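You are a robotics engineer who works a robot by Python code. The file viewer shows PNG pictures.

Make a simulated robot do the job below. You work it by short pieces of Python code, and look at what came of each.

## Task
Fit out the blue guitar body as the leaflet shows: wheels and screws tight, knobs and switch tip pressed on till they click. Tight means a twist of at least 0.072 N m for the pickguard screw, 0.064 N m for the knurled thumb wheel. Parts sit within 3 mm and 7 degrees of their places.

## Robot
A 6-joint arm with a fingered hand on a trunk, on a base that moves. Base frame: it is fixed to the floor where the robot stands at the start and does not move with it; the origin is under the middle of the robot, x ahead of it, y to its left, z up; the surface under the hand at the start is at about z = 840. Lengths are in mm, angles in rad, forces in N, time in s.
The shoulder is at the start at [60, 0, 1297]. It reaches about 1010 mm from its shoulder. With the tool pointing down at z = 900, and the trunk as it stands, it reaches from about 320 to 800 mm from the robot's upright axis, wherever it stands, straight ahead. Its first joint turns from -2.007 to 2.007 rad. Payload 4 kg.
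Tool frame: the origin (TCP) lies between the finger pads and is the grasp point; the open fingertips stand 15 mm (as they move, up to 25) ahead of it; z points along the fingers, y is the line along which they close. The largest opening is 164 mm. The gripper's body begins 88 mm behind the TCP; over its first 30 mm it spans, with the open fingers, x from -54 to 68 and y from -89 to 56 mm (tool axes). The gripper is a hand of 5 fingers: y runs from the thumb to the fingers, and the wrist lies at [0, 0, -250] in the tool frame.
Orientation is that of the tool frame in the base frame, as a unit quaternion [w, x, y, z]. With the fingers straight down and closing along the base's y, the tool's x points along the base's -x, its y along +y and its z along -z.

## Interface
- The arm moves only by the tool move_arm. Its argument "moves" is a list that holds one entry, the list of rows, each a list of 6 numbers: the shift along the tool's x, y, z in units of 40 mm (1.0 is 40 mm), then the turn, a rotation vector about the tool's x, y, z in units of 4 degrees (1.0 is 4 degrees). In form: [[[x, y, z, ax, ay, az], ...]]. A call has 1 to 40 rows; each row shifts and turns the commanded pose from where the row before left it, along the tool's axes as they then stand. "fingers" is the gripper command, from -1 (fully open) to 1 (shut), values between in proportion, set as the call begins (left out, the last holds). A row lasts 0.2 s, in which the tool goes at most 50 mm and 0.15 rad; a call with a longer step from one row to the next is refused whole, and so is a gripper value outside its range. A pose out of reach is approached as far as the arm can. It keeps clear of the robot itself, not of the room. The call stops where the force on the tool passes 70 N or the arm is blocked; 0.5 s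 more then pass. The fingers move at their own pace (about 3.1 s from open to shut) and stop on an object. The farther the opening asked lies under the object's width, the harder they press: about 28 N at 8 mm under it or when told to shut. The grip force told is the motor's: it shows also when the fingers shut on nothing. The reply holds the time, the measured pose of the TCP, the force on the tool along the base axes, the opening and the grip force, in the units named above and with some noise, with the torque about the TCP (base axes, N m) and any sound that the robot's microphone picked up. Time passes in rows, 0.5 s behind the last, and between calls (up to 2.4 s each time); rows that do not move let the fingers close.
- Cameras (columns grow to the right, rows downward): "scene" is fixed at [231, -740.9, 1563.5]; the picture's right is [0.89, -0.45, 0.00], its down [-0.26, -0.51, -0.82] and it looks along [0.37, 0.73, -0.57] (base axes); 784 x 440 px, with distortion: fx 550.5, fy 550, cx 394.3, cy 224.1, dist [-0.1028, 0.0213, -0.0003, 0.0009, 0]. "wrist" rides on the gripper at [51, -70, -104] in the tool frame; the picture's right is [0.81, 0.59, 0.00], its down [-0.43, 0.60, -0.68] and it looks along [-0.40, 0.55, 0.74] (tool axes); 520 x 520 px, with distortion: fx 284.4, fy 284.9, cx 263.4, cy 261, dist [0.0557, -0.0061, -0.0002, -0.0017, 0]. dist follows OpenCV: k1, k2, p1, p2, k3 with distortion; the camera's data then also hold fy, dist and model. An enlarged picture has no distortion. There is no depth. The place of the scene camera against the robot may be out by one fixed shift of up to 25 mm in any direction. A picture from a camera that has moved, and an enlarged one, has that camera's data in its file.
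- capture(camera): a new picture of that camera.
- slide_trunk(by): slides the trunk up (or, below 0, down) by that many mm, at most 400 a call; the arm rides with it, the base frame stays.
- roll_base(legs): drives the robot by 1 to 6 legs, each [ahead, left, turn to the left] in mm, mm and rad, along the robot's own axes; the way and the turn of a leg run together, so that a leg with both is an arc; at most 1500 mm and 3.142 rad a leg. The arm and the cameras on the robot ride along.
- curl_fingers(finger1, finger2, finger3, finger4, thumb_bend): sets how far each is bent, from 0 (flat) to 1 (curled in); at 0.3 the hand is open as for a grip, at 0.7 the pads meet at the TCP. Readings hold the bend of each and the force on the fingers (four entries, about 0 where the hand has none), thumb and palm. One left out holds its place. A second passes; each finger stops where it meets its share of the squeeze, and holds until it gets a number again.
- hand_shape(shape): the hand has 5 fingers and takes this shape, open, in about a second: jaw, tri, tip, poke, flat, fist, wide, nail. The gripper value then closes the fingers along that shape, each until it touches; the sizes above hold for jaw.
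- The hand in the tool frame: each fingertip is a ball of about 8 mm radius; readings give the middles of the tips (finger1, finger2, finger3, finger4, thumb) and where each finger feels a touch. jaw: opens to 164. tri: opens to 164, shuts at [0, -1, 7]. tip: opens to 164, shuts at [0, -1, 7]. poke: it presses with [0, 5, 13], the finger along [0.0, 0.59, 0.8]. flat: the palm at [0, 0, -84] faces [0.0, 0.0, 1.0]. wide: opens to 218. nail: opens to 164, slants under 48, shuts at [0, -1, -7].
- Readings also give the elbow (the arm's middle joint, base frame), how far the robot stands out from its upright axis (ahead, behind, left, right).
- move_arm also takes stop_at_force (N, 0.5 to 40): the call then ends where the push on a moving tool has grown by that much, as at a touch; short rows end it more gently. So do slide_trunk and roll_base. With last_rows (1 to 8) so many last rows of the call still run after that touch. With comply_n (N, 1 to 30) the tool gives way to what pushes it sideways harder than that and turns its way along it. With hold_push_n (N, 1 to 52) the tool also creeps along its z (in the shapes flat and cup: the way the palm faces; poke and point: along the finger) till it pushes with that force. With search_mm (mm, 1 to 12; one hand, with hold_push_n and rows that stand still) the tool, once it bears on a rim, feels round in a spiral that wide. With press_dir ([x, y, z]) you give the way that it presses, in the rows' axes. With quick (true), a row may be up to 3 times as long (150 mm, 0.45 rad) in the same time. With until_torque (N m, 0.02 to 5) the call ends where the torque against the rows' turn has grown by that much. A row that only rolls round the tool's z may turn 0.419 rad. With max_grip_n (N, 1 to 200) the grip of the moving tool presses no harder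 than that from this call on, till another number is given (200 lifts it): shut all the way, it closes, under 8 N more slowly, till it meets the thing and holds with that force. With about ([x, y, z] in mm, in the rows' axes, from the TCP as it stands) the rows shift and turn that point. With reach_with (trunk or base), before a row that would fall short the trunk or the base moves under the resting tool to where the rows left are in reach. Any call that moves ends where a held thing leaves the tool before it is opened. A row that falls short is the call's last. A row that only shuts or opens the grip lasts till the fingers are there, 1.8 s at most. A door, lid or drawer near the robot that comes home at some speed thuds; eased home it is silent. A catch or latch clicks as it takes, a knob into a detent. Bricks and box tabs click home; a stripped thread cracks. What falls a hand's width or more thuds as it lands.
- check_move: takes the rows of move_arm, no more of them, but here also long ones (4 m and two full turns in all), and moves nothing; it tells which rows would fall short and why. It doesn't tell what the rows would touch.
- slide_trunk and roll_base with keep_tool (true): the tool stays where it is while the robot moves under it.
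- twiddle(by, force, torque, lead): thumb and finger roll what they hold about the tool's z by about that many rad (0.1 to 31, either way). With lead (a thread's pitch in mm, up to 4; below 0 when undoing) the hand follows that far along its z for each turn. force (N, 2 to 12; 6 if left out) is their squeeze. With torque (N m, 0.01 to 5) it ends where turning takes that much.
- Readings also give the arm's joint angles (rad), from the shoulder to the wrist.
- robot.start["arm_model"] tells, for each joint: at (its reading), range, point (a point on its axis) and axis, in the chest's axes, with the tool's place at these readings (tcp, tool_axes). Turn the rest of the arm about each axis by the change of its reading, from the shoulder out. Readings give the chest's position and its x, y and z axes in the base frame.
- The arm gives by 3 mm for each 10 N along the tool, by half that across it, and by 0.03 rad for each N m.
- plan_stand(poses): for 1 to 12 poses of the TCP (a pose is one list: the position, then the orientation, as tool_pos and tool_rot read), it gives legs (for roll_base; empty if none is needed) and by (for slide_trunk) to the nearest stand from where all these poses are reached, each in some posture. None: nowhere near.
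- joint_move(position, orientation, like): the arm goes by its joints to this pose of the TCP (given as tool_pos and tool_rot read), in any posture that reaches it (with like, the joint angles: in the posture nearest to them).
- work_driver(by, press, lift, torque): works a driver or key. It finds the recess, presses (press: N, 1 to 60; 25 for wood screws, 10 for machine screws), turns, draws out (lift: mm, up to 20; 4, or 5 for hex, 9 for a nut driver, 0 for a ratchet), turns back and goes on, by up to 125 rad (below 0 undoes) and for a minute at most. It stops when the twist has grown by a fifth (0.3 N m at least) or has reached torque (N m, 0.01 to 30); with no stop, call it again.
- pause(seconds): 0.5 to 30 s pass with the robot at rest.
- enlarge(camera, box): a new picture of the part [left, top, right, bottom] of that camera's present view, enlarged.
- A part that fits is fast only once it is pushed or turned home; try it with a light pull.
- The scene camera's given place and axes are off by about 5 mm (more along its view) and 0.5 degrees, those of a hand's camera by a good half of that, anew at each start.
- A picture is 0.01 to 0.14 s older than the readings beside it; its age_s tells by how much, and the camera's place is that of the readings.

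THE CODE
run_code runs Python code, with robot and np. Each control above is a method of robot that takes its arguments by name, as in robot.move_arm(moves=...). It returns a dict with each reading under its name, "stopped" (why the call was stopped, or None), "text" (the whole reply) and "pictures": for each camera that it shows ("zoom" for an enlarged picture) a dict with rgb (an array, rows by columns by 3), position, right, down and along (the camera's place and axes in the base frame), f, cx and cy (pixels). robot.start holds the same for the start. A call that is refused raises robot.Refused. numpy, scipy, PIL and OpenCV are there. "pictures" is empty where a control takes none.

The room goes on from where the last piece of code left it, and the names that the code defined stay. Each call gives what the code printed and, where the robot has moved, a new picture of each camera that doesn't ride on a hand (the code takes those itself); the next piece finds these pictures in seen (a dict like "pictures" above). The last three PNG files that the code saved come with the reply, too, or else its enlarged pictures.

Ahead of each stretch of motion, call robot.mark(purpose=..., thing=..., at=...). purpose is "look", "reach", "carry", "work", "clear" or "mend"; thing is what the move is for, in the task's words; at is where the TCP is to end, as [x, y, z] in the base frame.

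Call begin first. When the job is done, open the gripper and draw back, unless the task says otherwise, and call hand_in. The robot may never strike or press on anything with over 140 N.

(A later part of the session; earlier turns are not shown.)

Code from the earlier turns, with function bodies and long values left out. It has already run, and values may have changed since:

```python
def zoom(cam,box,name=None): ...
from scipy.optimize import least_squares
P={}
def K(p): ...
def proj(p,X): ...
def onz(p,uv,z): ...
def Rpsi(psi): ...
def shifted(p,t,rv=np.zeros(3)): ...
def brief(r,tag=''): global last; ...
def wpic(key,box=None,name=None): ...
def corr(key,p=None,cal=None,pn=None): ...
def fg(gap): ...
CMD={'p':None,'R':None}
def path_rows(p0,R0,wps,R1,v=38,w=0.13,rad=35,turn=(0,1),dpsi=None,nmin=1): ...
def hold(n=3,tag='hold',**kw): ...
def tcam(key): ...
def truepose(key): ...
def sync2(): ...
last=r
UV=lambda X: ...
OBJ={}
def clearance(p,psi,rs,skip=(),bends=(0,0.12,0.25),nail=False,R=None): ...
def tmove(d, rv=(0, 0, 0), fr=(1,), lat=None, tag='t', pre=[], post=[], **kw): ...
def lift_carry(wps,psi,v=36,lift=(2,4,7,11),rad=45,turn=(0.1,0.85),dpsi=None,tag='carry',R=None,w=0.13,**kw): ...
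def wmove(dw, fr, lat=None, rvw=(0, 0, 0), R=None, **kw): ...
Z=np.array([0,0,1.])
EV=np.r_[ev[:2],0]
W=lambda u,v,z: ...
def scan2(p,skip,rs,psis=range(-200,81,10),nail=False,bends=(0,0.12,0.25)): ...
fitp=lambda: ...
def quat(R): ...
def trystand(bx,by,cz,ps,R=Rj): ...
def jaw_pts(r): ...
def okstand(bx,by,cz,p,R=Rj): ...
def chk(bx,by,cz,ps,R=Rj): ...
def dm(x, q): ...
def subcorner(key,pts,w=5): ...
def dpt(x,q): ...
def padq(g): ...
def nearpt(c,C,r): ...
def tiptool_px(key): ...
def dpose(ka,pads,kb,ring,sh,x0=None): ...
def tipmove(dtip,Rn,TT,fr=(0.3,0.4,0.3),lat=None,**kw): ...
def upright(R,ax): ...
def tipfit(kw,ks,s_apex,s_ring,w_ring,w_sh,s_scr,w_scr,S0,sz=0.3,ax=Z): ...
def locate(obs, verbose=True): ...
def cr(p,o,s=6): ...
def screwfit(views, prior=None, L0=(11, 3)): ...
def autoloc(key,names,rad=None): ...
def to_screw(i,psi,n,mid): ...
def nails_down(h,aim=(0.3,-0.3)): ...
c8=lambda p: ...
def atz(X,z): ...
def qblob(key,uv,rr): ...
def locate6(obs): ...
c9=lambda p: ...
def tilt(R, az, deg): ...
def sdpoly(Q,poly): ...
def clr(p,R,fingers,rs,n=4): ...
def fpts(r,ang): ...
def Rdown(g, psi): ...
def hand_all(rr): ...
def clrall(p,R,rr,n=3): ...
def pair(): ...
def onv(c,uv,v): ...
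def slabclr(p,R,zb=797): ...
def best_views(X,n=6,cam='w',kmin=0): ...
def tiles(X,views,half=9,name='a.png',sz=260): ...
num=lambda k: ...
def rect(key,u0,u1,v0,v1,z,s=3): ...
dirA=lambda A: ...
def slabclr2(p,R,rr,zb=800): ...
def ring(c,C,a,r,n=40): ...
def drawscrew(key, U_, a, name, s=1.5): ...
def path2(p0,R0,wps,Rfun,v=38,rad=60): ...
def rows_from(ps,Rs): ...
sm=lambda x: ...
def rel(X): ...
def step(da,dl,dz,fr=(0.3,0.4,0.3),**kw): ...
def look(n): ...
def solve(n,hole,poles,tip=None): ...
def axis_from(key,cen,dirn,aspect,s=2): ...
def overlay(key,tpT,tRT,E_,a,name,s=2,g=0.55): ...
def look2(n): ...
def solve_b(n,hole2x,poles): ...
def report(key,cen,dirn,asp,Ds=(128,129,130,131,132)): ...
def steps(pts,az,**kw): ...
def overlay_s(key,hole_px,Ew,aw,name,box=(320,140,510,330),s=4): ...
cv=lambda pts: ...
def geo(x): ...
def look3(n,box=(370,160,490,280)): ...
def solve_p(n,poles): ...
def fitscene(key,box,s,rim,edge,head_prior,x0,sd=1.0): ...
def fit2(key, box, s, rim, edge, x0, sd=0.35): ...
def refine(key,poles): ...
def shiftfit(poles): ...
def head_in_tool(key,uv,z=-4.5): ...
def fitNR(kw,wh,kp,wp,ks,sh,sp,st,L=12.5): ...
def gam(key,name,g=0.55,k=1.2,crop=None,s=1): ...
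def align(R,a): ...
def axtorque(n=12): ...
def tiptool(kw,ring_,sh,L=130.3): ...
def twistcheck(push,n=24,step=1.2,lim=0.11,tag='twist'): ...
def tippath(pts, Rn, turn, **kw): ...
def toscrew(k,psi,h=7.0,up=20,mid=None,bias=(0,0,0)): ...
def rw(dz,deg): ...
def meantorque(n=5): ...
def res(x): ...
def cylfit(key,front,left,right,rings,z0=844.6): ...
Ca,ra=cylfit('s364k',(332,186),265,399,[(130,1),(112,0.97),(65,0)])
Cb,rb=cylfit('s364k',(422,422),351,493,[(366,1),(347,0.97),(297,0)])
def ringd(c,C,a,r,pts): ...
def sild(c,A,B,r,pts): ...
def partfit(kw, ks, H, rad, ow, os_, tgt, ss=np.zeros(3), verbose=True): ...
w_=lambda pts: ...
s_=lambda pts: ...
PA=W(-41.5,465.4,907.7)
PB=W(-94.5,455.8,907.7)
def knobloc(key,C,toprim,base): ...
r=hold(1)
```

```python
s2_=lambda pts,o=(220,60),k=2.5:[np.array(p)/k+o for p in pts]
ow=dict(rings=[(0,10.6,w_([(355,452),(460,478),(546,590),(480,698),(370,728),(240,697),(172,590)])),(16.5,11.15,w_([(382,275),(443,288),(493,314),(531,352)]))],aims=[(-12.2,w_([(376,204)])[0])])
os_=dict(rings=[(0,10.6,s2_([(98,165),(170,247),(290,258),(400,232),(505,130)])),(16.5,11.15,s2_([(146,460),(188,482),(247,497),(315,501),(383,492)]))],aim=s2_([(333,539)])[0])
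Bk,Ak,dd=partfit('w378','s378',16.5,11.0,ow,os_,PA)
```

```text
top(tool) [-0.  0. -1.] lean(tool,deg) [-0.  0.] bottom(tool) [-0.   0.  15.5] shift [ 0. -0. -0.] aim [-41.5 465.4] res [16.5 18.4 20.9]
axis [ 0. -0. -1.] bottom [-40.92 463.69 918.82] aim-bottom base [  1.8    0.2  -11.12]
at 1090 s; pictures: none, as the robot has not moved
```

```python
def ring(c,C,a,r,n=40):
    e1=np.cross(a,EV);e1/=np.linalg.norm(e1);e2=np.cross(a,e1);t=np.linspace(0,2*np.pi,n)
    return proj(c,C+r*(np.outer(np.cos(t),e1)+np.outer(np.sin(t),e2)))
Bk,Ak,dd=partfit('w378','s378',16.5,11.0,ow,os_,PA)
```

```text
top(tool) [-0.97  2.55 -0.27] lean(tool,deg) [2.24 0.34] bottom(tool) [-0.32  2.65 16.22] shift [ 0.09 -0.    0.39] aim [-41.41 465.13] res [2.6 2.6 3. ]
axis [ 0.02  0.03 -1.  ] bottom [-42.95 465.55 918.5 ] aim-bottom base [ -1.04   1.22 -10.8 ]
at 1090 s; pictures: none, as the robot has not moved
```

```python
c0,R0=sync2()
r=tipmove(np.r_[dd[:2]*0.8,dd[2]+2.6],upright(R0,Ak),Bk,fr=(0.35,0.4,0.25),lat=(0.6,0.4),post=[[0.]*6]*2,tag='hover')
wpic('w379',(222,180,308,280),None);P['s379']=zoom('scene',(280,215,310,245),None)
gam('w379','w379.png',g=0.6,k=1.35,s=1.6)
gam('s379','s379.png',g=0.7,k=1.2,crop=(220,60,520,420),s=2.5)
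```

```text
hover t 1091.3 pos [438.9, 162.1, 926.0] psi -105.9 zaxis [-0.012, -0.031, -0.999] F [0.6, 1.9, -0.5] T [-0.03, -0.01, -0.02] gap 15.9 grip 11.5 ff [0.0, 6.7, 7.9, 0.0, 11.2, 0.0] stopped None
    > mean force: [0.05, -0.26, -0.41]
    > touch: [-, [6.0, 9.9, 6.9], [-6.9, 11.1, 7.5], -, [0.1, -8.6, 5.9]]
    > joints allow a turn about the tool's z of: [1.92, -4.014]
at 1091 s; pictures: scene, w379.png, s379.png
```

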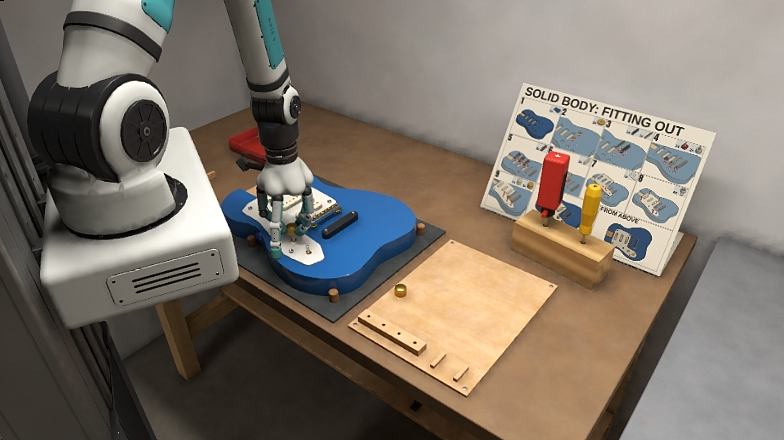

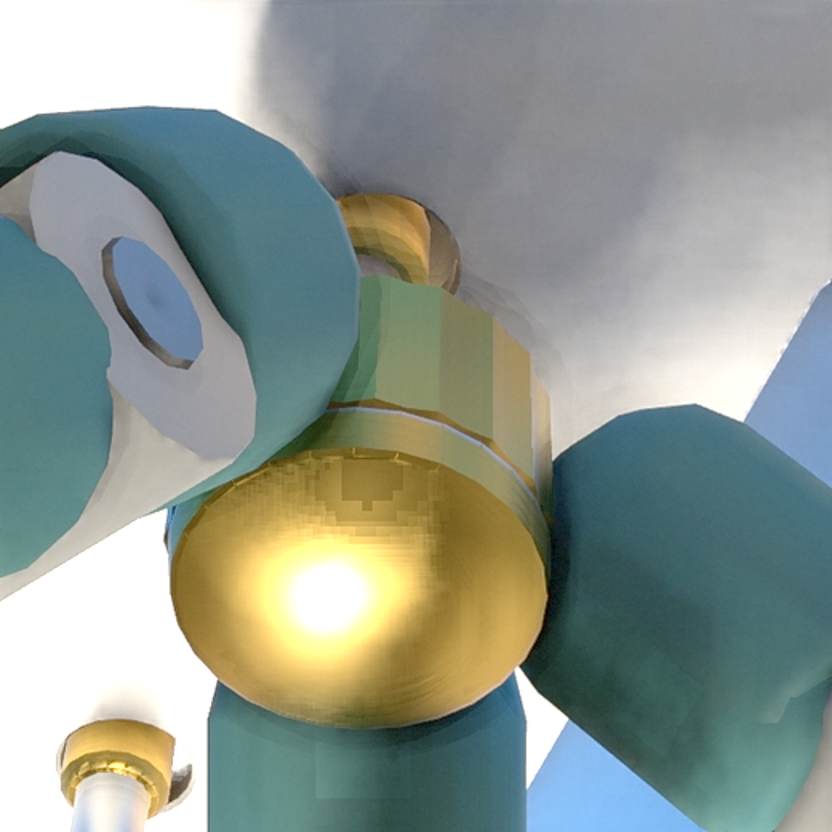

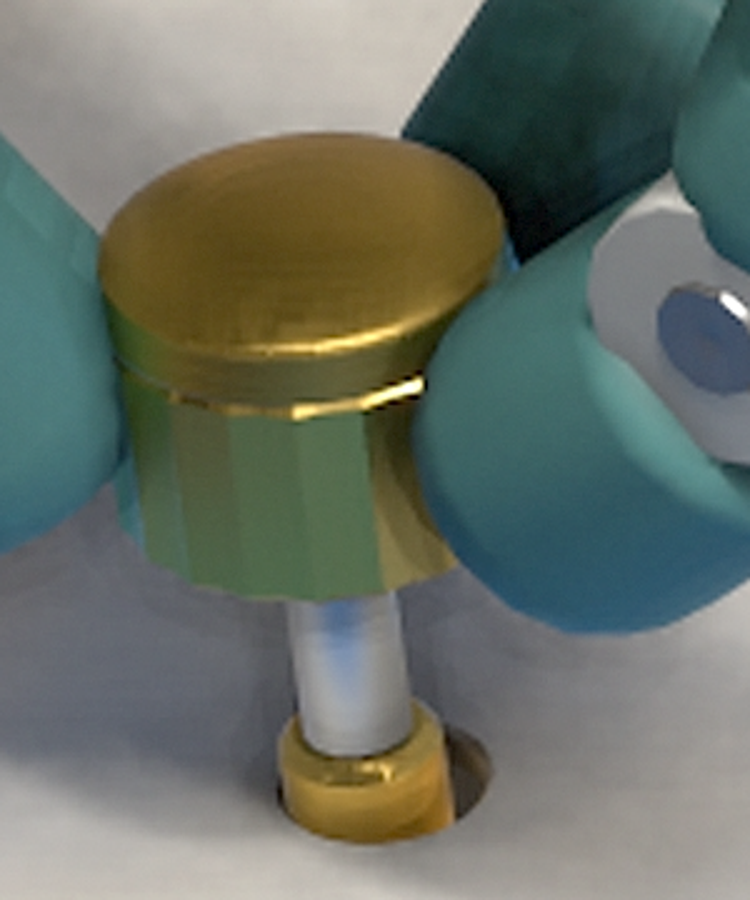

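```python
G=W(-41.41,465.13,907.7)
ow=dict(rings=[(0,10.6,w_([(355,449),(460,475),(547,588),(480,697),(370,727),(240,696),(172,588)])),(16.5,11.15,w_([(382,275),(443,288),(493,314),(531,352)]))],aims=[(-12.2,w_([(365,290)])[0])])
os_=dict(rings=[(0,10.6,s2_([(100,268),(170,343),(290,353),(400,329),(507,235)])),(16.5,11.15,s2_([(148,560),(190,581),(248,596),(316,600),(384,591)]))],aim=s2_([(333,539)])[0])
Bk,Ak,dd=partfit('w379','s379',16.5,11.0,ow,os_,G)
```

```text
top(tool) [-0.9   2.48 -0.24] lean(tool,deg) [1.88 0.82] bottom(tool) [-0.36  2.72 16.25] shift [-0.81 -0.76  1.34] aim [-41.38 465.16] res [2.8 2.8 3.2]
axis [ 0.01 -0.   -1.  ] bottom [-40.98 466.32 910.26] aim-bottom base [-0.88 -0.86 -2.56]
at 1091 s; pictures: none, as the robot has not moved
```

```python
c0,R0=sync2()
robot.mark(purpose='work',thing='gold knob',at=[float(a) for a in c0+[0,0,-15]])
r=wmove((-0.8,-0.8,-15.5),fr=[0.02,0.04]+[0.94/11]*11,lat=(0.6,0.4),stop_at_force=5,tag='on')
P['s380']=zoom('scene',(280,215,310,245),None)
gam('s380','s380.png',g=0.7,k=1.2,crop=(220,60,520,420),s=2.5)
```

```text
on t 1094.4 pos [437.6, 160.1, 913.3] psi -105.9 zaxis [-0.01, -0.03, -0.999] F [1.4, 1.4, -0.1] T [0.03, -0.05, 0.0] gap 17.0 grip 11.7 ff [0.0, 6.1, 6.3, 0.0, 7.4, 0.0] stopped None
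    > touch: [-, [6.2, 10.2, 6.0], [-6.3, 9.8, 5.9], -, [0.2, -9.9, 6.1]]
    > joints allow a turn about the tool's z of: [1.92, -4.014]
at 1094 s; pictures: scene, s380.png
```

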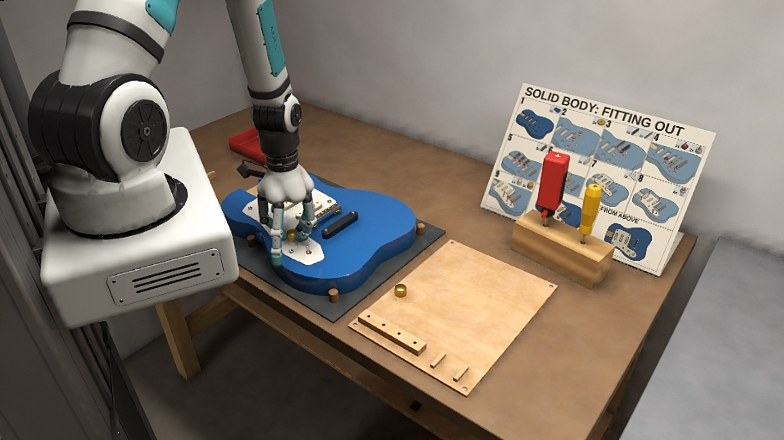

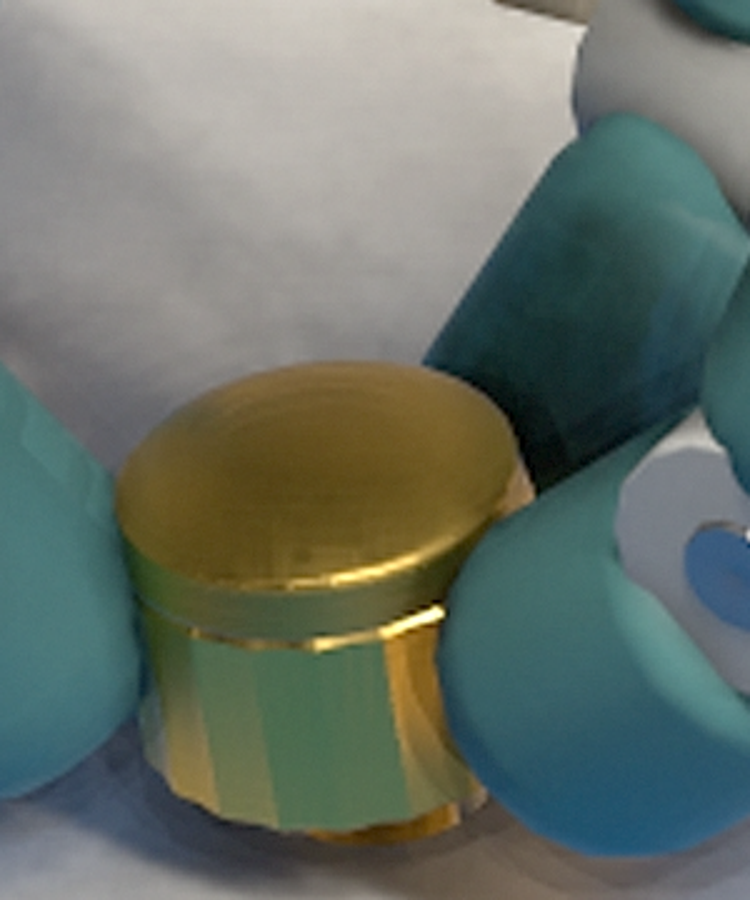

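```python
r=wmove((0,0,-8),fr=[1/8]*8,stop_at_force=18,max_grip_n=22,gap=0,pre=[[0.]*6],tag='press')
P['s381']=zoom('scene',(280,215,310,245),None)
gam('s381','s381.png',g=0.7,k=1.2,crop=(220,80,520,440),s=2.5);print(r['fingertips'])
```

```text
press t 1096.8 pos [438.6, 159.9, 909.1] psi -105.9 zaxis [-0.017, -0.03, -0.999] F [1.2, 2.8, 15.5] T [0.01, -0.06, -0.02] gap 17.6 grip 22.4 ff [0.0, 17.3, 14.7, 0.0, 25.4, 0.0] stopped None
    > touch: [-, [5.6, 8.8, 5.8], [-7.1, 10.6, 6.2], -, [0.0, -9.5, 6.0]]
    > joints allow a turn about the tool's z of: [1.92, -4.014]
    > heard: snap
[[100.3, -31.9, 0.9], [9.3, 12.9, 5.9], [-9.3, 13.7, 5.6], [-89.4, -28.8, 5.4], [0.4, -13.5, 6.5]]
at 1097 s; pictures: scene, s381.png
```

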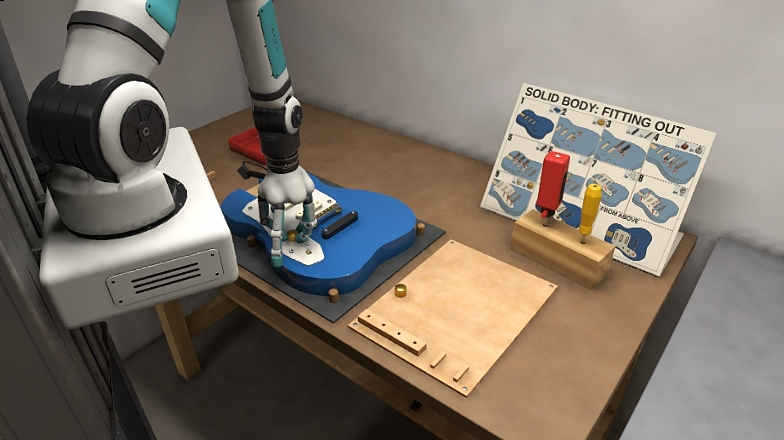

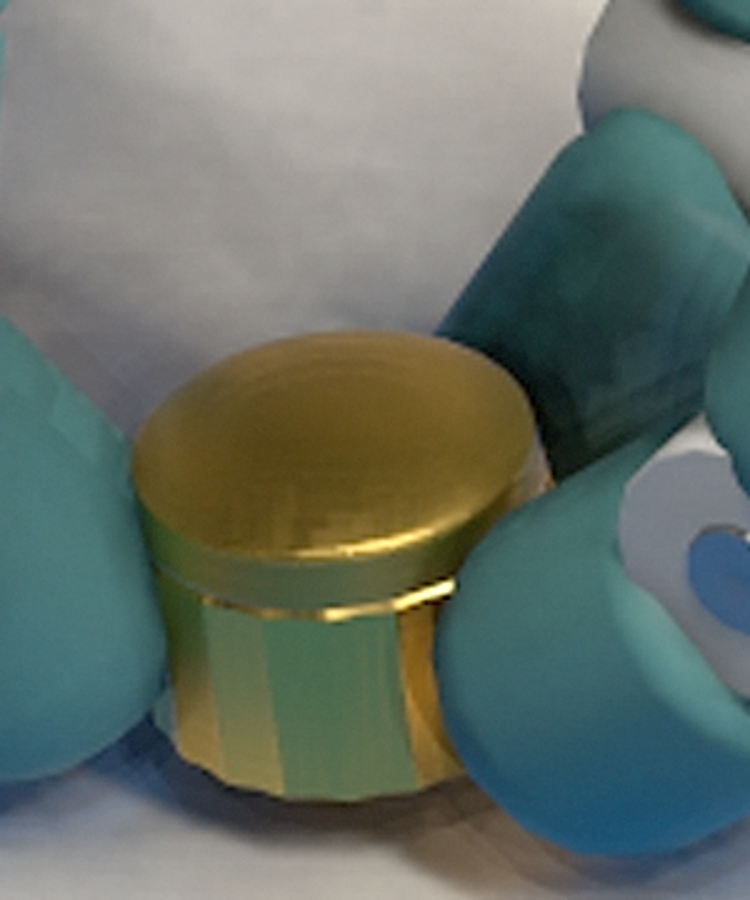

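```python
r=wmove((0,0,9.3),fr=(0.3,0.3,0.25,0.15),post=[[0.]*6]*3,tag='pull')
P['s382']=zoom('scene',(280,215,310,245),None)
gam('s382','s382.png',g=0.7,k=1.2,crop=(220,80,520,440),s=2.5)
OBJ.pop('knobB');OBJ['potAk']=[(UV(PA)[:2],)*2+(11.2,913)]
print('knobA pick');scan2(Ca+[0,0,17],('knobA',),(18,24),psis=list(range(-185,-150,5))+list(range(-45,-5,4)))
print('potB');scan2(PB+[0,0,1],('potB',),(17,23),psis=range(-85,-35,4),bends=(0,0.15,0.3))
```

```text
pull t 1098.3 pos [438.4, 158.7, 911.7] psi -106.1 zaxis [-0.019, -0.032, -0.999] F [2.8, 2.6, -4.4] T [0.0, -0.05, -0.01] gap 17.1 grip 22.0 ff [0.1, 14.5, 12.3, 0.0, 19.7, 0.1] stopped None
    > mean force: [2.77, 2.47, -4.33]
    > touch: [-, [6.7, 10.4, 6.0], [-6.0, 10.7, 6.7], -, [0.1, -9.5, 5.9]]
    > joints allow a turn about the tool's z of: [1.92, -4.014]
knobA pick
[(-185, 'body', -3.7), (-180, 'body', 6.3), (-175, 'body', 15.8), (-170, 'body', 16.1), (-165, 'body', 14.1), (-160, 'block', 9.6), (-155, 'block', 1.5), (-45, 'body', -9.2), (-41, 'body', -3.7), (-37, 'body', 4.3), (-33, 'body', 12.3), (-29, 'body', 17.4), (-25, 'body', 15.6), (-21, 'body', 14.1), (-17, 'block', 11.2), (-13, 'block', 4.7), (-9, 'block', -1.7)]
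potB
[(-85, 'plate', 2.9), (-81, 'plate', 2.9), (-77, 'plate', 2.9), (-73, 'plate', 2.9), (-69, 'plate', 2.9), (-65, 'plate', 2.9), (-61, 'plate', 2.9), (-57, 'plate', 2.9), (-53, 'plate', 2.9), (-49, 'plate', 2.9), (-45, 'plate', 2.9), (-41, 'plate', 2.9), (-37, 'plate', 2.9)]
at 1098 s; pictures: scene, s382.png
```

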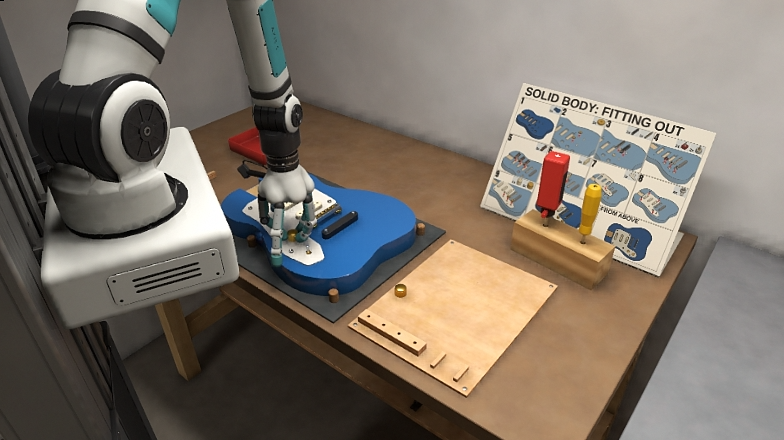

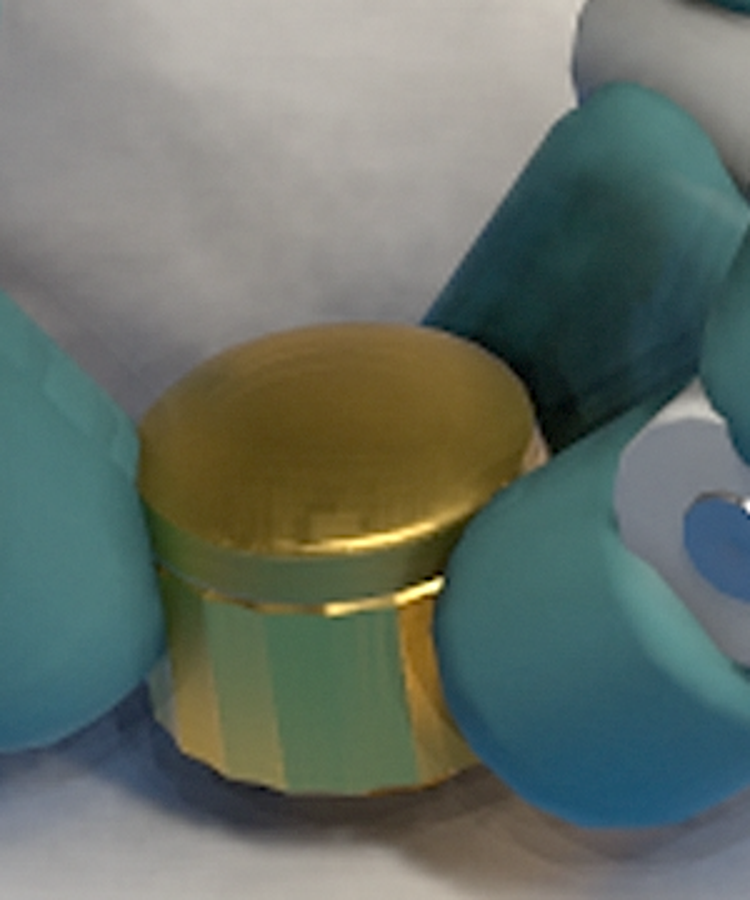

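```python
c0,R0=sync2()
dcam=np.array(corr('s364k')['position'])-Ca;dcam[2]=0;dcam/=np.linalg.norm(dcam);Ca2=Ca+dcam*0.5
hv=Ca2+[0,0,46]
robot.mark(purpose='reach',thing='gold knob',at=[float(a) for a in Ca2+[0,0,17]])
rows=[[0.]*6]*2+path_rows(c0,R0,[c0+[0,0,42],W(-170,495,956),Ca2+[0,0,100],hv],Rpsi(-27),v=34,rad=25,turn=(0.12,0.8))+[[0.]*6]*2
r=brief(robot.move_arm(moves=[rows],fingers=fg(32),max_grip_n=200),'over knob');CMD['p']=None
wpic('w383',(225,160,305,240),'w383.png');P['s383']=zoom('scene',(262,212,322,262),'s383.png')
```

```text
over knob t 1104.2 pos [583.7, -34.7, 892.4] psi -26.7 zaxis [-0.0, -0.002, -1.0] F [-0.6, 0.4, 0.4] T [0.01, -0.01, -0.01] gap 31.3 grip 0.2 ff [0.0, 0.0, 0.1, 0.0, 0.0, 0.1] stopped None
    > mean force: [0.03, -0.29, 0.01]
    > joints allow a turn about the tool's z of: [4.014, -2.094]
at 1104 s; pictures: scene, w383.png, s383.png
```

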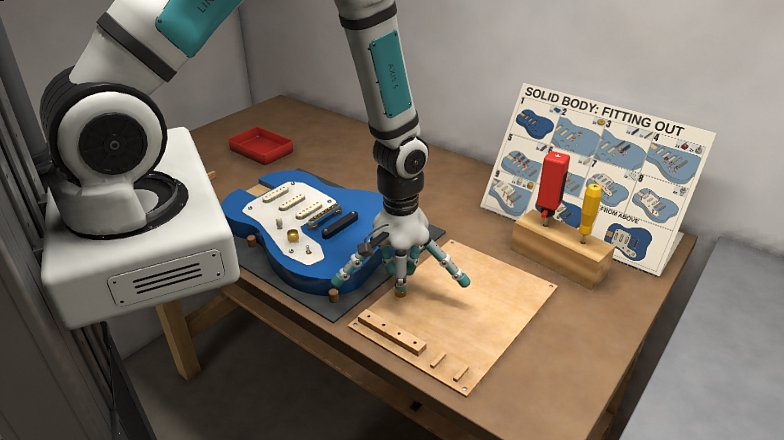

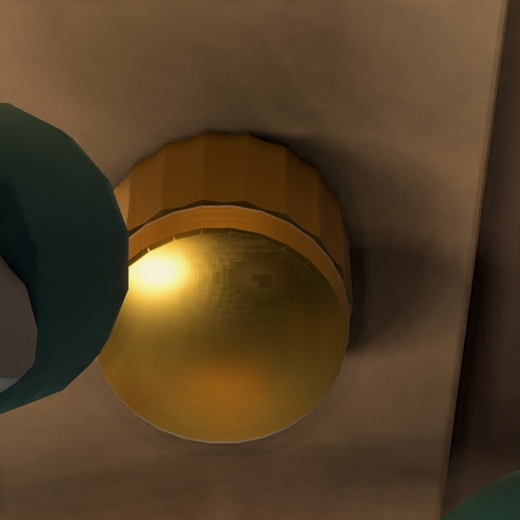

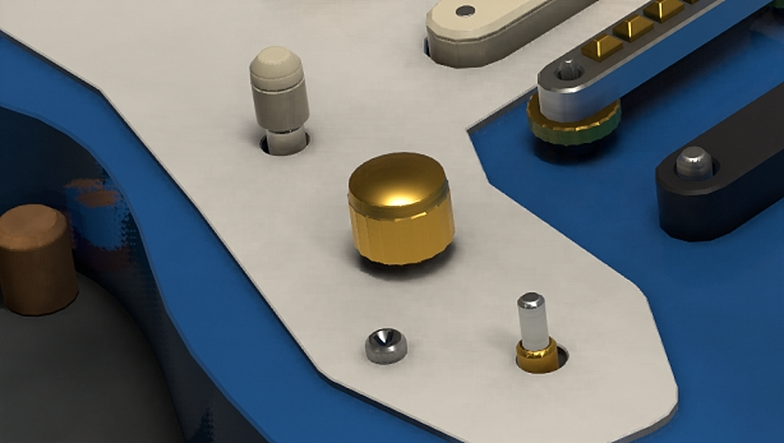

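```python
b=knobloc('w383',Ca2,[(222,228),(300,255),(349,335),(310,410),(222,443),(135,412)],[(205,134),(250,133),(287,146),(165,145),(320,170)])
P['s384']=zoom('scene',(315,265,375,315),'s384.png');wpic('w384',None,'w384.png')
```

```text
TCP [-278.66  512.46  892.4 ] fit [-0.07 -1.75 -0.04 10.71 11.15 16.29] res 1.3575759659779878 base in tool [ 0.03  1.36 47.8 ]
at 1104 s; pictures: s384.png, w384.png
```

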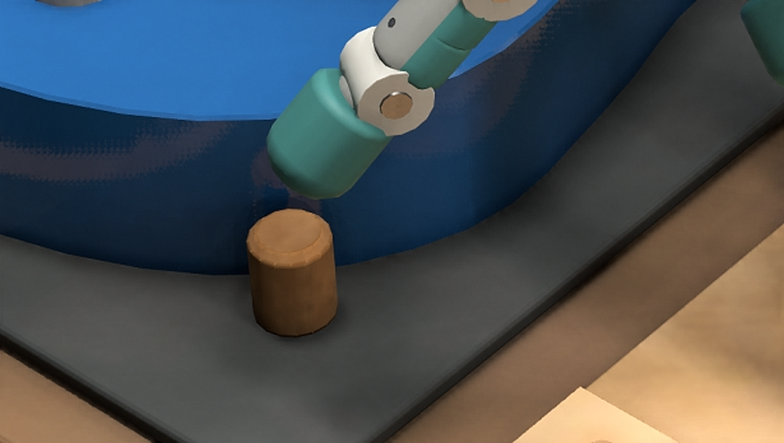

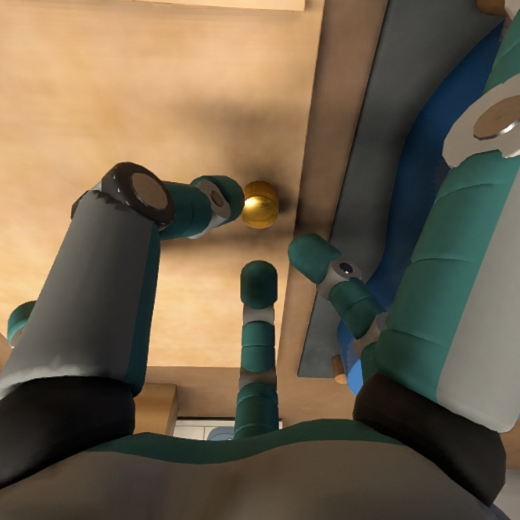

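```python
for z0 in(843.5,845.):
    Cp,rp=cylfit('s384',(298,336),249,337,[(231,0)],z0=z0)
print('wrist',UV(onz(corr('w384'),(488,3),866)))
OBJ['peg']=[(UV(Cp)[:2],)*2+(rp,Cp[2]+23)]
c0,R0=sync2()
print('f1 now',UV(c0+R0@np.array(last['fingertips'][0])))
for psi in(-35,-31,-27,-23,-19): print(psi,clearance(Ca2+[0,0,17],psi,(18,24),skip=('knobA',),bends=(0,0.12,0.25)))
```

```text
[-189.08  424.33  843.5 ] r 9.28 [np.float64(21.3)] [293.72 288.96]
[-190.3  423.2  845. ] r 9.26 [np.float64(21.3)] [293.71 288.92]
wrist [-203.44  428.72  866.  ]
f1 now [-212.75  414.58  903.59]
-35 [('f1@0.00', 'peg', -4.4), ('f1@0.12', 'peg', 1.1), ('f1@0.00', 'body', 8.8), ('f1@0.12', 'body', 9.9)]
-31 [('f1@0.00', 'peg', -1.2), ('f1@0.12', 'peg', 4.4), ('f1@0.25', 'peg', 13.8), ('f1@0.00', 'body', 16.3)]
-27 [('f1@0.00', 'peg', 5.9), ('f1@0.12', 'peg', 9.8), ('f2', 'body', 16.7), ('f1@0.25', 'peg', 17.4)]
-23 [('f1@0.00', 'peg', 13.8), ('f2', 'body', 15.0), ('f1@0.12', 'peg', 16.4), ('f1@0.25', 'block', 20.5)]
-19 [('f2', 'body', 13.6), ('f1@0.25', 'block', 14.0), ('f1@0.12', 'block', 19.4), ('f1@0.00', 'peg', 21.9)]
at 1104 s; pictures: none, as the robot has not moved
```

```python
r=tmove((0,0.2,31.0),rv=(0,0,-4),fr=(0.1,0.2,0.25,0.2,0.12,0.08,0.05),lat=(0.3,0.4,0.3),stop_at_force=3,tag='down')
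wpic('w385',(205,190,325,310),'w385.png');print(UV(truepose('w385')[0]),proj(tcam('w385'),[0,0,0.5]))
if not r['stopped']:
    r=tmove((0,0,0),fr=(1,),post=[[0.]*6]*3,gap=0,max_grip_n=12,tag='pinch');print(r['fingertips'])
    wpic('w386',(205,190,325,310),'w386.png')
```

```text
down t 1106.0 pos [582.7, -32.7, 864.1] psi -23.0 zaxis [-0.002, 0.002, -1.0] F [-0.5, -0.1, 0.2] T [0.0, -0.02, 0.0] gap 31.3 grip 0.0 ff [0.0, 0.0, 0.1, 0.1, 0.1, 0.0] stopped None
    > joints allow a turn about the tool's z of: [4.014, -1.92]
[-277.79  512.67  860.83] [222.59 245.55]
pinch t 1107.7 pos [582.5, -32.8, 863.9] psi -23.0 zaxis [-0.002, 0.002, -1.0] F [-0.8, 0.0, -0.6] T [-0.01, -0.01, 0.01] gap 16.7 grip 9.5 ff [0.1, 5.3, 5.8, 0.0, 8.8, 0.1] stopped None
    > mean force: [0.13, -0.03, 0.34]
    > touch: [-, [5.9, 8.5, 6.5], [-6.3, 9.5, 6.2], -, [-1.7, -9.5, 5.7]]
    > joints allow a turn about the tool's z of: [4.014, -1.92]
[[98.7, -32.7, -0.3], [10.0, 12.8, 7.1], [-10.3, 15.3, 6.7], [-98.6, -31.9, 0.2], [0.5, -15.7, 7.4]]
at 1108 s; pictures: scene, w385.png, w386.png
```

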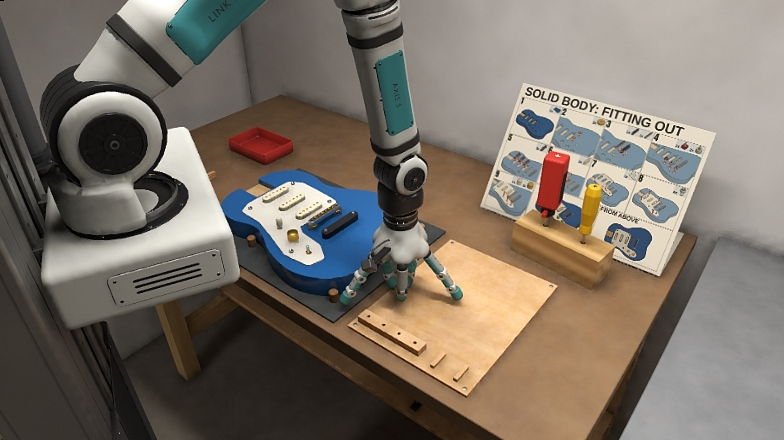

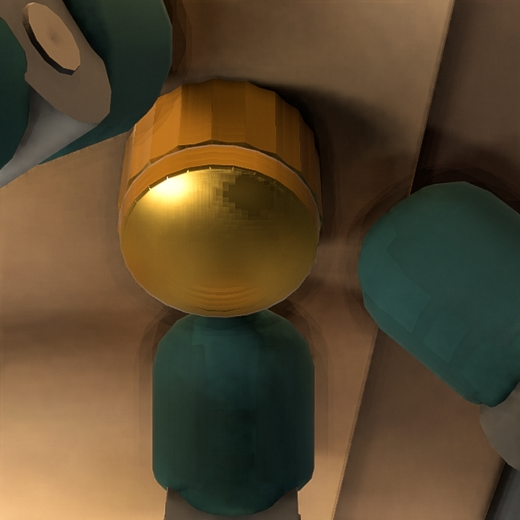

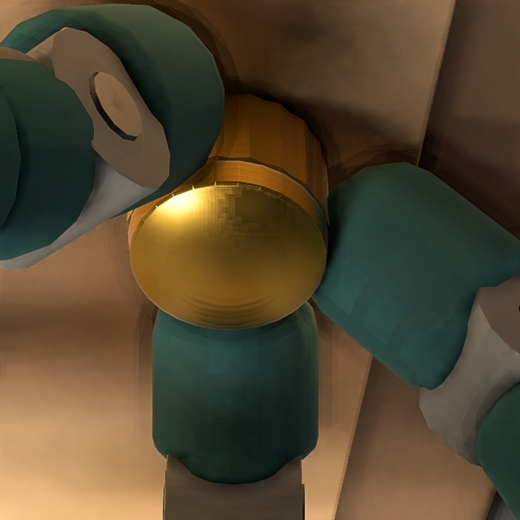

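```python
Rn=Rpsi(-64);off=-Rn@np.array([-0.3,2.4,0])
robot.mark(purpose='carry',thing='gold knob',at=[float(a) for a in PB+off+[0,0,3]])
r=lift_carry([950,PB+off+[0,0,45],PB+off+[0,0,27]],-64,rad=25,turn=(0.25,0.85),v=30,tag='carry knob')
r=hold(1)
wpic('w387',(222,180,308,280),None);P['s387']=zoom('scene',(293,228,323,258),None)
gam('w387','w387.png',g=0.6,k=1.35,s=1.6)
gam('s387','s387.png',g=0.7,k=1.2,crop=(240,60,540,420),s=2.5)
```

```text
carry knob t 1110.9 pos [452.0, 106.8, 935.7] psi -63.8 zaxis [0.006, -0.001, -1.0] F [-0.1, 0.1, 0.0] T [0.02, 0.02, -0.03] gap 16.8 grip 12.0 ff [0.1, 6.7, 7.7, 0.1, 11.5, 0.0] stopped None
    > touch: [-, [6.2, 8.5, 6.1], [-5.9, 9.7, 6.0], -, [-0.6, -10.4, 6.1]]
    > joints allow a turn about the tool's z of: [2.793, -3.142]
    err [ 1.44 -0.19  1.  ] [0.23, 0.66, 0.65, 0.27, 0.66]
hold t 1111.2 pos [451.8, 106.8, 936.0] psi -63.8 zaxis [0.008, -0.003, -1.0] F [0.2, 0.0, -0.7] T [-0.01, -0.01, -0.02] gap 16.8 grip 12.2 ff [0.0, 6.8, 7.7, 0.0, 11.4, 0.0] stopped None
    > mean force: [-0.25, 0.58, -0.38]
    > touch: [-, [5.7, 8.4, 6.0], [-6.2, 8.7, 5.8], -, [-0.3, -10.6, 5.5]]
    > joints allow a turn about the tool's z of: [2.793, -3.142]
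at 1111 s; pictures: scene, w387.png, s387.png
```

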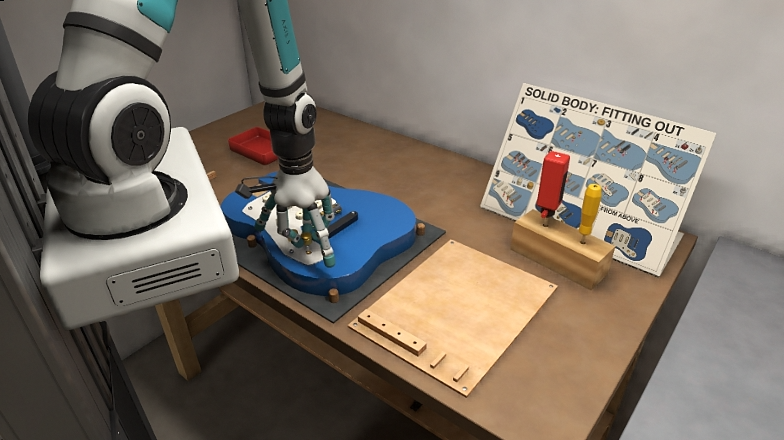

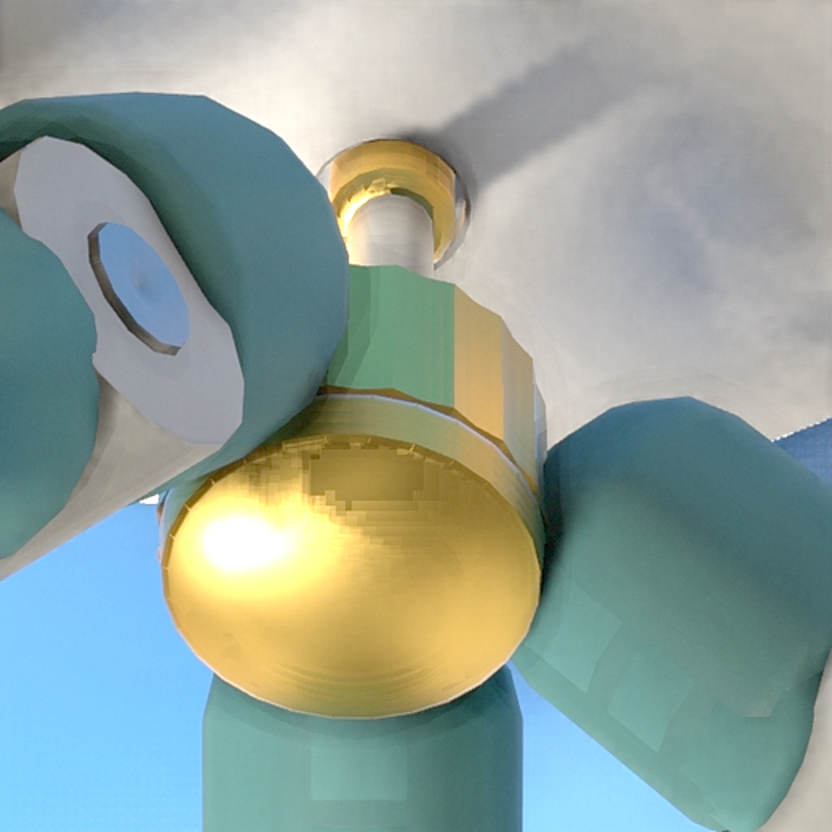

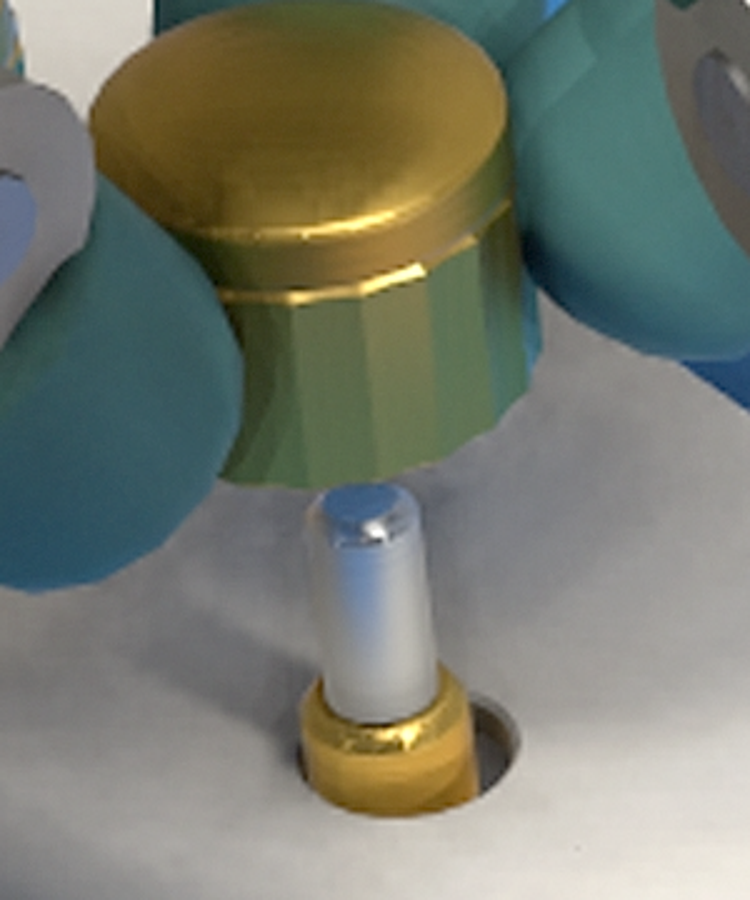

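```python
s3_=lambda pts:s2_(pts,(240,60))
ow=dict(rings=[(0,10.6,w_([(350,435),(455,461),(541,575),(470,690),(360,718),(235,687),(165,575)])),(16.5,11.15,w_([(398,265),(456,284),(501,315),(533,357)]))],aims=[(-12.2,w_([(393,228)])[0])])
os_=dict(rings=[(0,10.6,s3_([(91,128),(190,229),(290,234),(400,210),(475,165),(506,105)])),(16.5,11.15,s3_([(240,485),(311,489),(381,481),(445,459),(494,427),(528,388)]))],aim=s3_([(364,502)])[0])
Bk,Ak,dd=partfit('w387','s387',16.5,11.0,ow,os_,PB)
```

```text
top(tool) [-0.82  1.67  0.03] lean(tool,deg) [1.76 1.72] bottom(tool) [-0.32  2.16 16.51] shift [0.53 0.25 0.72] aim [-94.47 455.86] res [1.7 1.8 3. ]
axis [ 0.02  0.04 -1.  ] bottom [-95.04 454.36 918.34] aim-bottom base [  1.12   1.15 -10.64]
at 1111 s; pictures: none, as the robot has not moved
```

```python
c0,R0=sync2()
r=tipmove(np.r_[dd[:2]*0.7,dd[2]+2.6],upright(R0,Ak),Bk,fr=(0.35,0.4,0.25),lat=(0.6,0.4),post=[[0.]*6]*2,tag='hover')
wpic('w388',(222,180,308,280),None);P['s388']=zoom('scene',(293,228,323,258),None)
gam('w388','w388.png',g=0.6,k=1.35,s=1.6)
gam('s388','s388.png',g=0.7,k=1.2,crop=(240,60,540,420),s=2.5)
```

```text
hover t 1112.3 pos [453.5, 107.8, 926.4] psi -63.8 zaxis [-0.012, -0.038, -0.999] F [-0.1, 0.2, -0.2] T [0.0, 0.02, 0.01] gap 16.8 grip 12.2 ff [0.1, 6.9, 7.5, 0.0, 11.4, 0.0] stopped None
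    > mean force: [0.46, 0.1, -0.45]
    > touch: [-, [5.9, 9.1, 6.2], [-6.2, 10.5, 6.7], -, [-0.6, -10.2, 6.8]]
    > joints allow a turn about the tool's z of: [2.618, -3.316]
at 1112 s; pictures: scene, w388.png, s388.png
```

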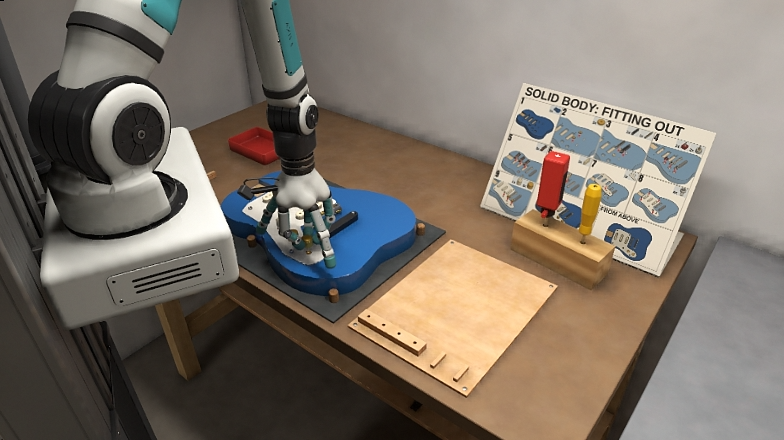

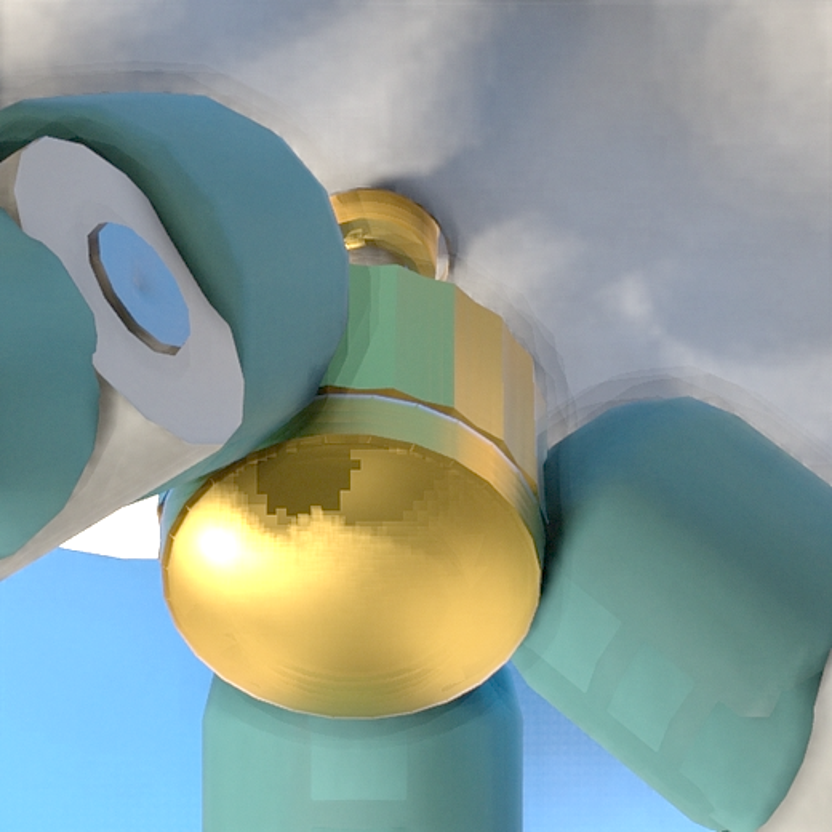

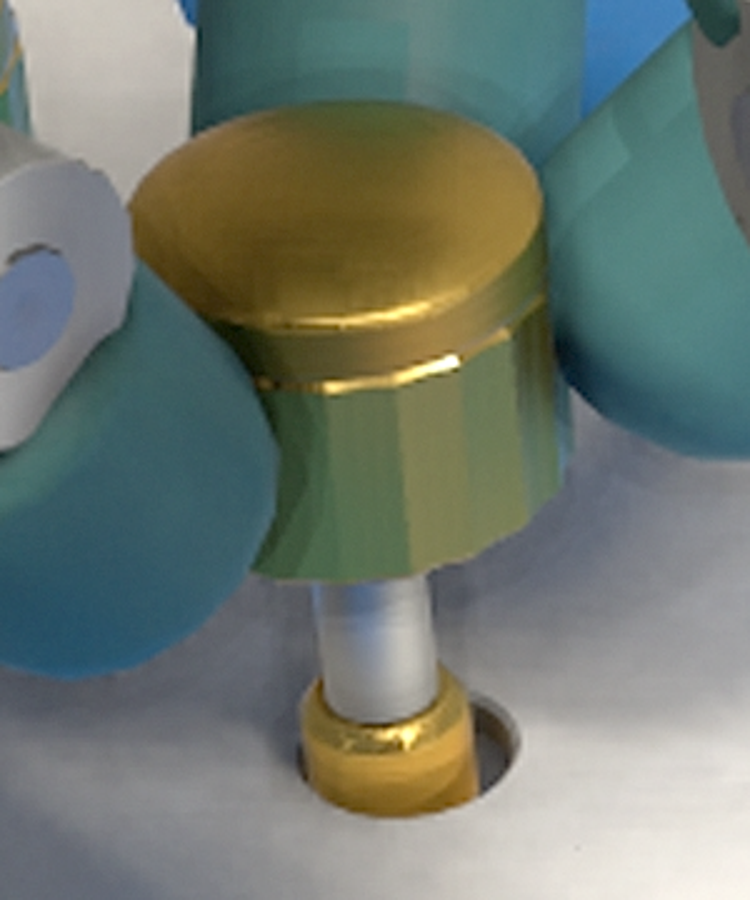

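```python
G=W(-94.47,455.86,907.7)
ow['aims']=[(-12.2,w_([(371,283)])[0])]
os_=dict(rings=[(0,10.6,s3_([(131,225),(228,320),(328,326),(438,303),(513,260),(542,205)])),(16.5,11.15,s3_([(272,579),(342,583),(412,574),(476,554),(525,524),(560,486)]))],aim=s3_([(364,502)])[0])
Bk,Ak,dd=partfit('w388','s388',16.5,11.0,ow,os_,G)
```

```text
top(tool) [-0.96  1.76  0.22] lean(tool,deg) [2.19 2.1 ] bottom(tool) [-0.33  2.37 16.7 ] shift [0.7  0.35 1.53] aim [-94.45 455.92] res [1.9 2.4 3.7]
axis [ 0.    0.01 -1.  ] bottom [-94.06 456.68 910.09] aim-bottom base [-0.52 -0.68 -2.39]
at 1112 s; pictures: none, as the robot has not moved
```

```python
c0,R0=sync2()
robot.mark(purpose='work',thing='gold knob',at=[float(a) for a in c0+[0,0,-17]])
r=wmove((-0.45,-0.6,-15.2),fr=[0.02,0.04]+[0.94/11]*11,lat=(0.6,0.4),stop_at_force=5,tag='on')
if r['tool_pos'][2]<915.5:
    r=wmove((0,0,-8),fr=[1/8]*8,stop_at_force=18,max_grip_n=22,gap=0,pre=[[0.]*6],tag='press')
P['s389']=zoom('scene',(293,228,323,258),None)
gam('s389','s389.png',g=0.7,k=1.2,crop=(240,80,540,440),s=2.5);print(r['fingertips'])
```

```text
on t 1115.7 pos [454.3, 108.4, 913.1] psi -63.9 zaxis [-0.011, -0.036, -0.999] F [2.0, 0.3, -1.4] T [0.0, -0.09, 0.01] gap 16.1 grip 12.4 ff [0.0, 7.8, 8.5, 0.1, 10.4, 0.1] stopped stopped in row 13: the force on the tool changed by as much as was asked; the commanded pose now lies on the row's line, as far along as the tool got
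    > touch: [-, [5.6, 9.0, 5.6], [-5.6, 11.1, 7.6], -, [-0.9, -10.8, 5.3]]
    > joints allow a turn about the tool's z of: [2.618, -3.316]
    > heard: snap
    > stopped in row 13: the force on the tool changed by as much as was asked; the commanded pose now lies on the row's line, as far along as the tool got
press t 1117.8 pos [451.5, 107.4, 910.5] psi -63.8 zaxis [-0.015, -0.035, -0.999] F [3.0, -0.3, 17.1] T [0.01, -0.11, 0.02] gap 16.5 grip 22.5 ff [0.1, 14.9, 17.5, 0.0, 22.8, 0.0] stopped None
    > touch: [-, [6.0, 9.1, 6.4], [-6.2, 10.5, 5.3], -, [-0.5, -9.9, 6.4]]
    > joints allow a turn about the tool's z of: [2.618, -3.316]
[[90.0, -29.4, 5.1], [8.6, 13.1, 6.6], [-9.8, 14.1, 5.4], [-88.7, -28.3, 3.9], [-0.7, -15.0, 5.8]]
at 1118 s; pictures: scene, s389.png
```

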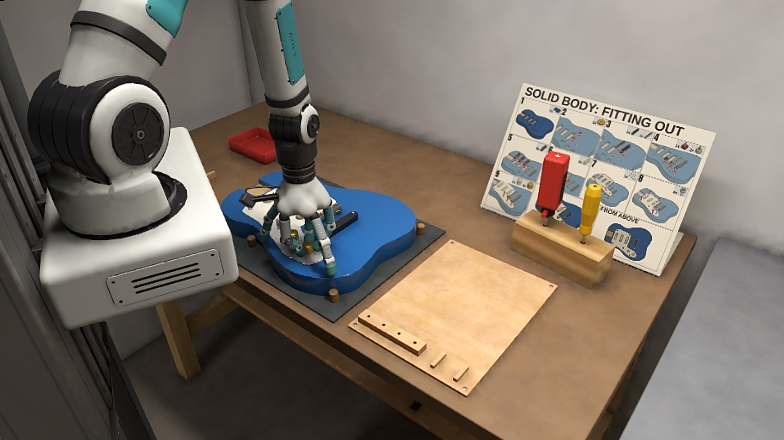

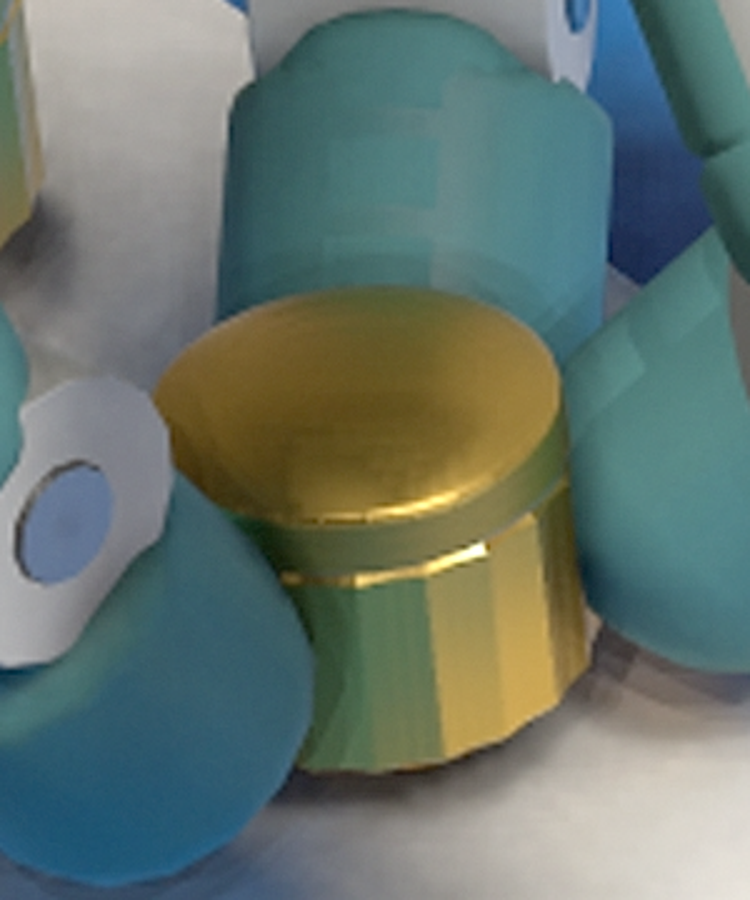

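```python
r=wmove((0,0,9.5),fr=(0.3,0.3,0.25,0.15),post=[[0.]*6]*3,tag='pull')
P['s390']=zoom('scene',(293,228,323,258),None)
gam('s390','s390.png',g=0.7,k=1.2,crop=(240,80,540,440),s=2.5)
```

```text
pull t 1119.3 pos [452.4, 107.2, 912.8] psi -63.8 zaxis [-0.016, -0.037, -0.999] F [3.6, 1.8, -3.7] T [0.0, -0.06, -0.02] gap 15.8 grip 22.3 ff [0.0, 13.3, 14.3, 0.1, 18.3, 0.0] stopped None
    > mean force: [2.45, 1.06, -3.52]
    > touch: [-, [6.5, 9.3, 7.7], [-5.4, 10.7, 6.1], -, [-1.1, -10.1, 6.1]]
    > joints allow a turn about the tool's z of: [2.618, -3.316]
at 1119 s; pictures: scene, s390.png
```

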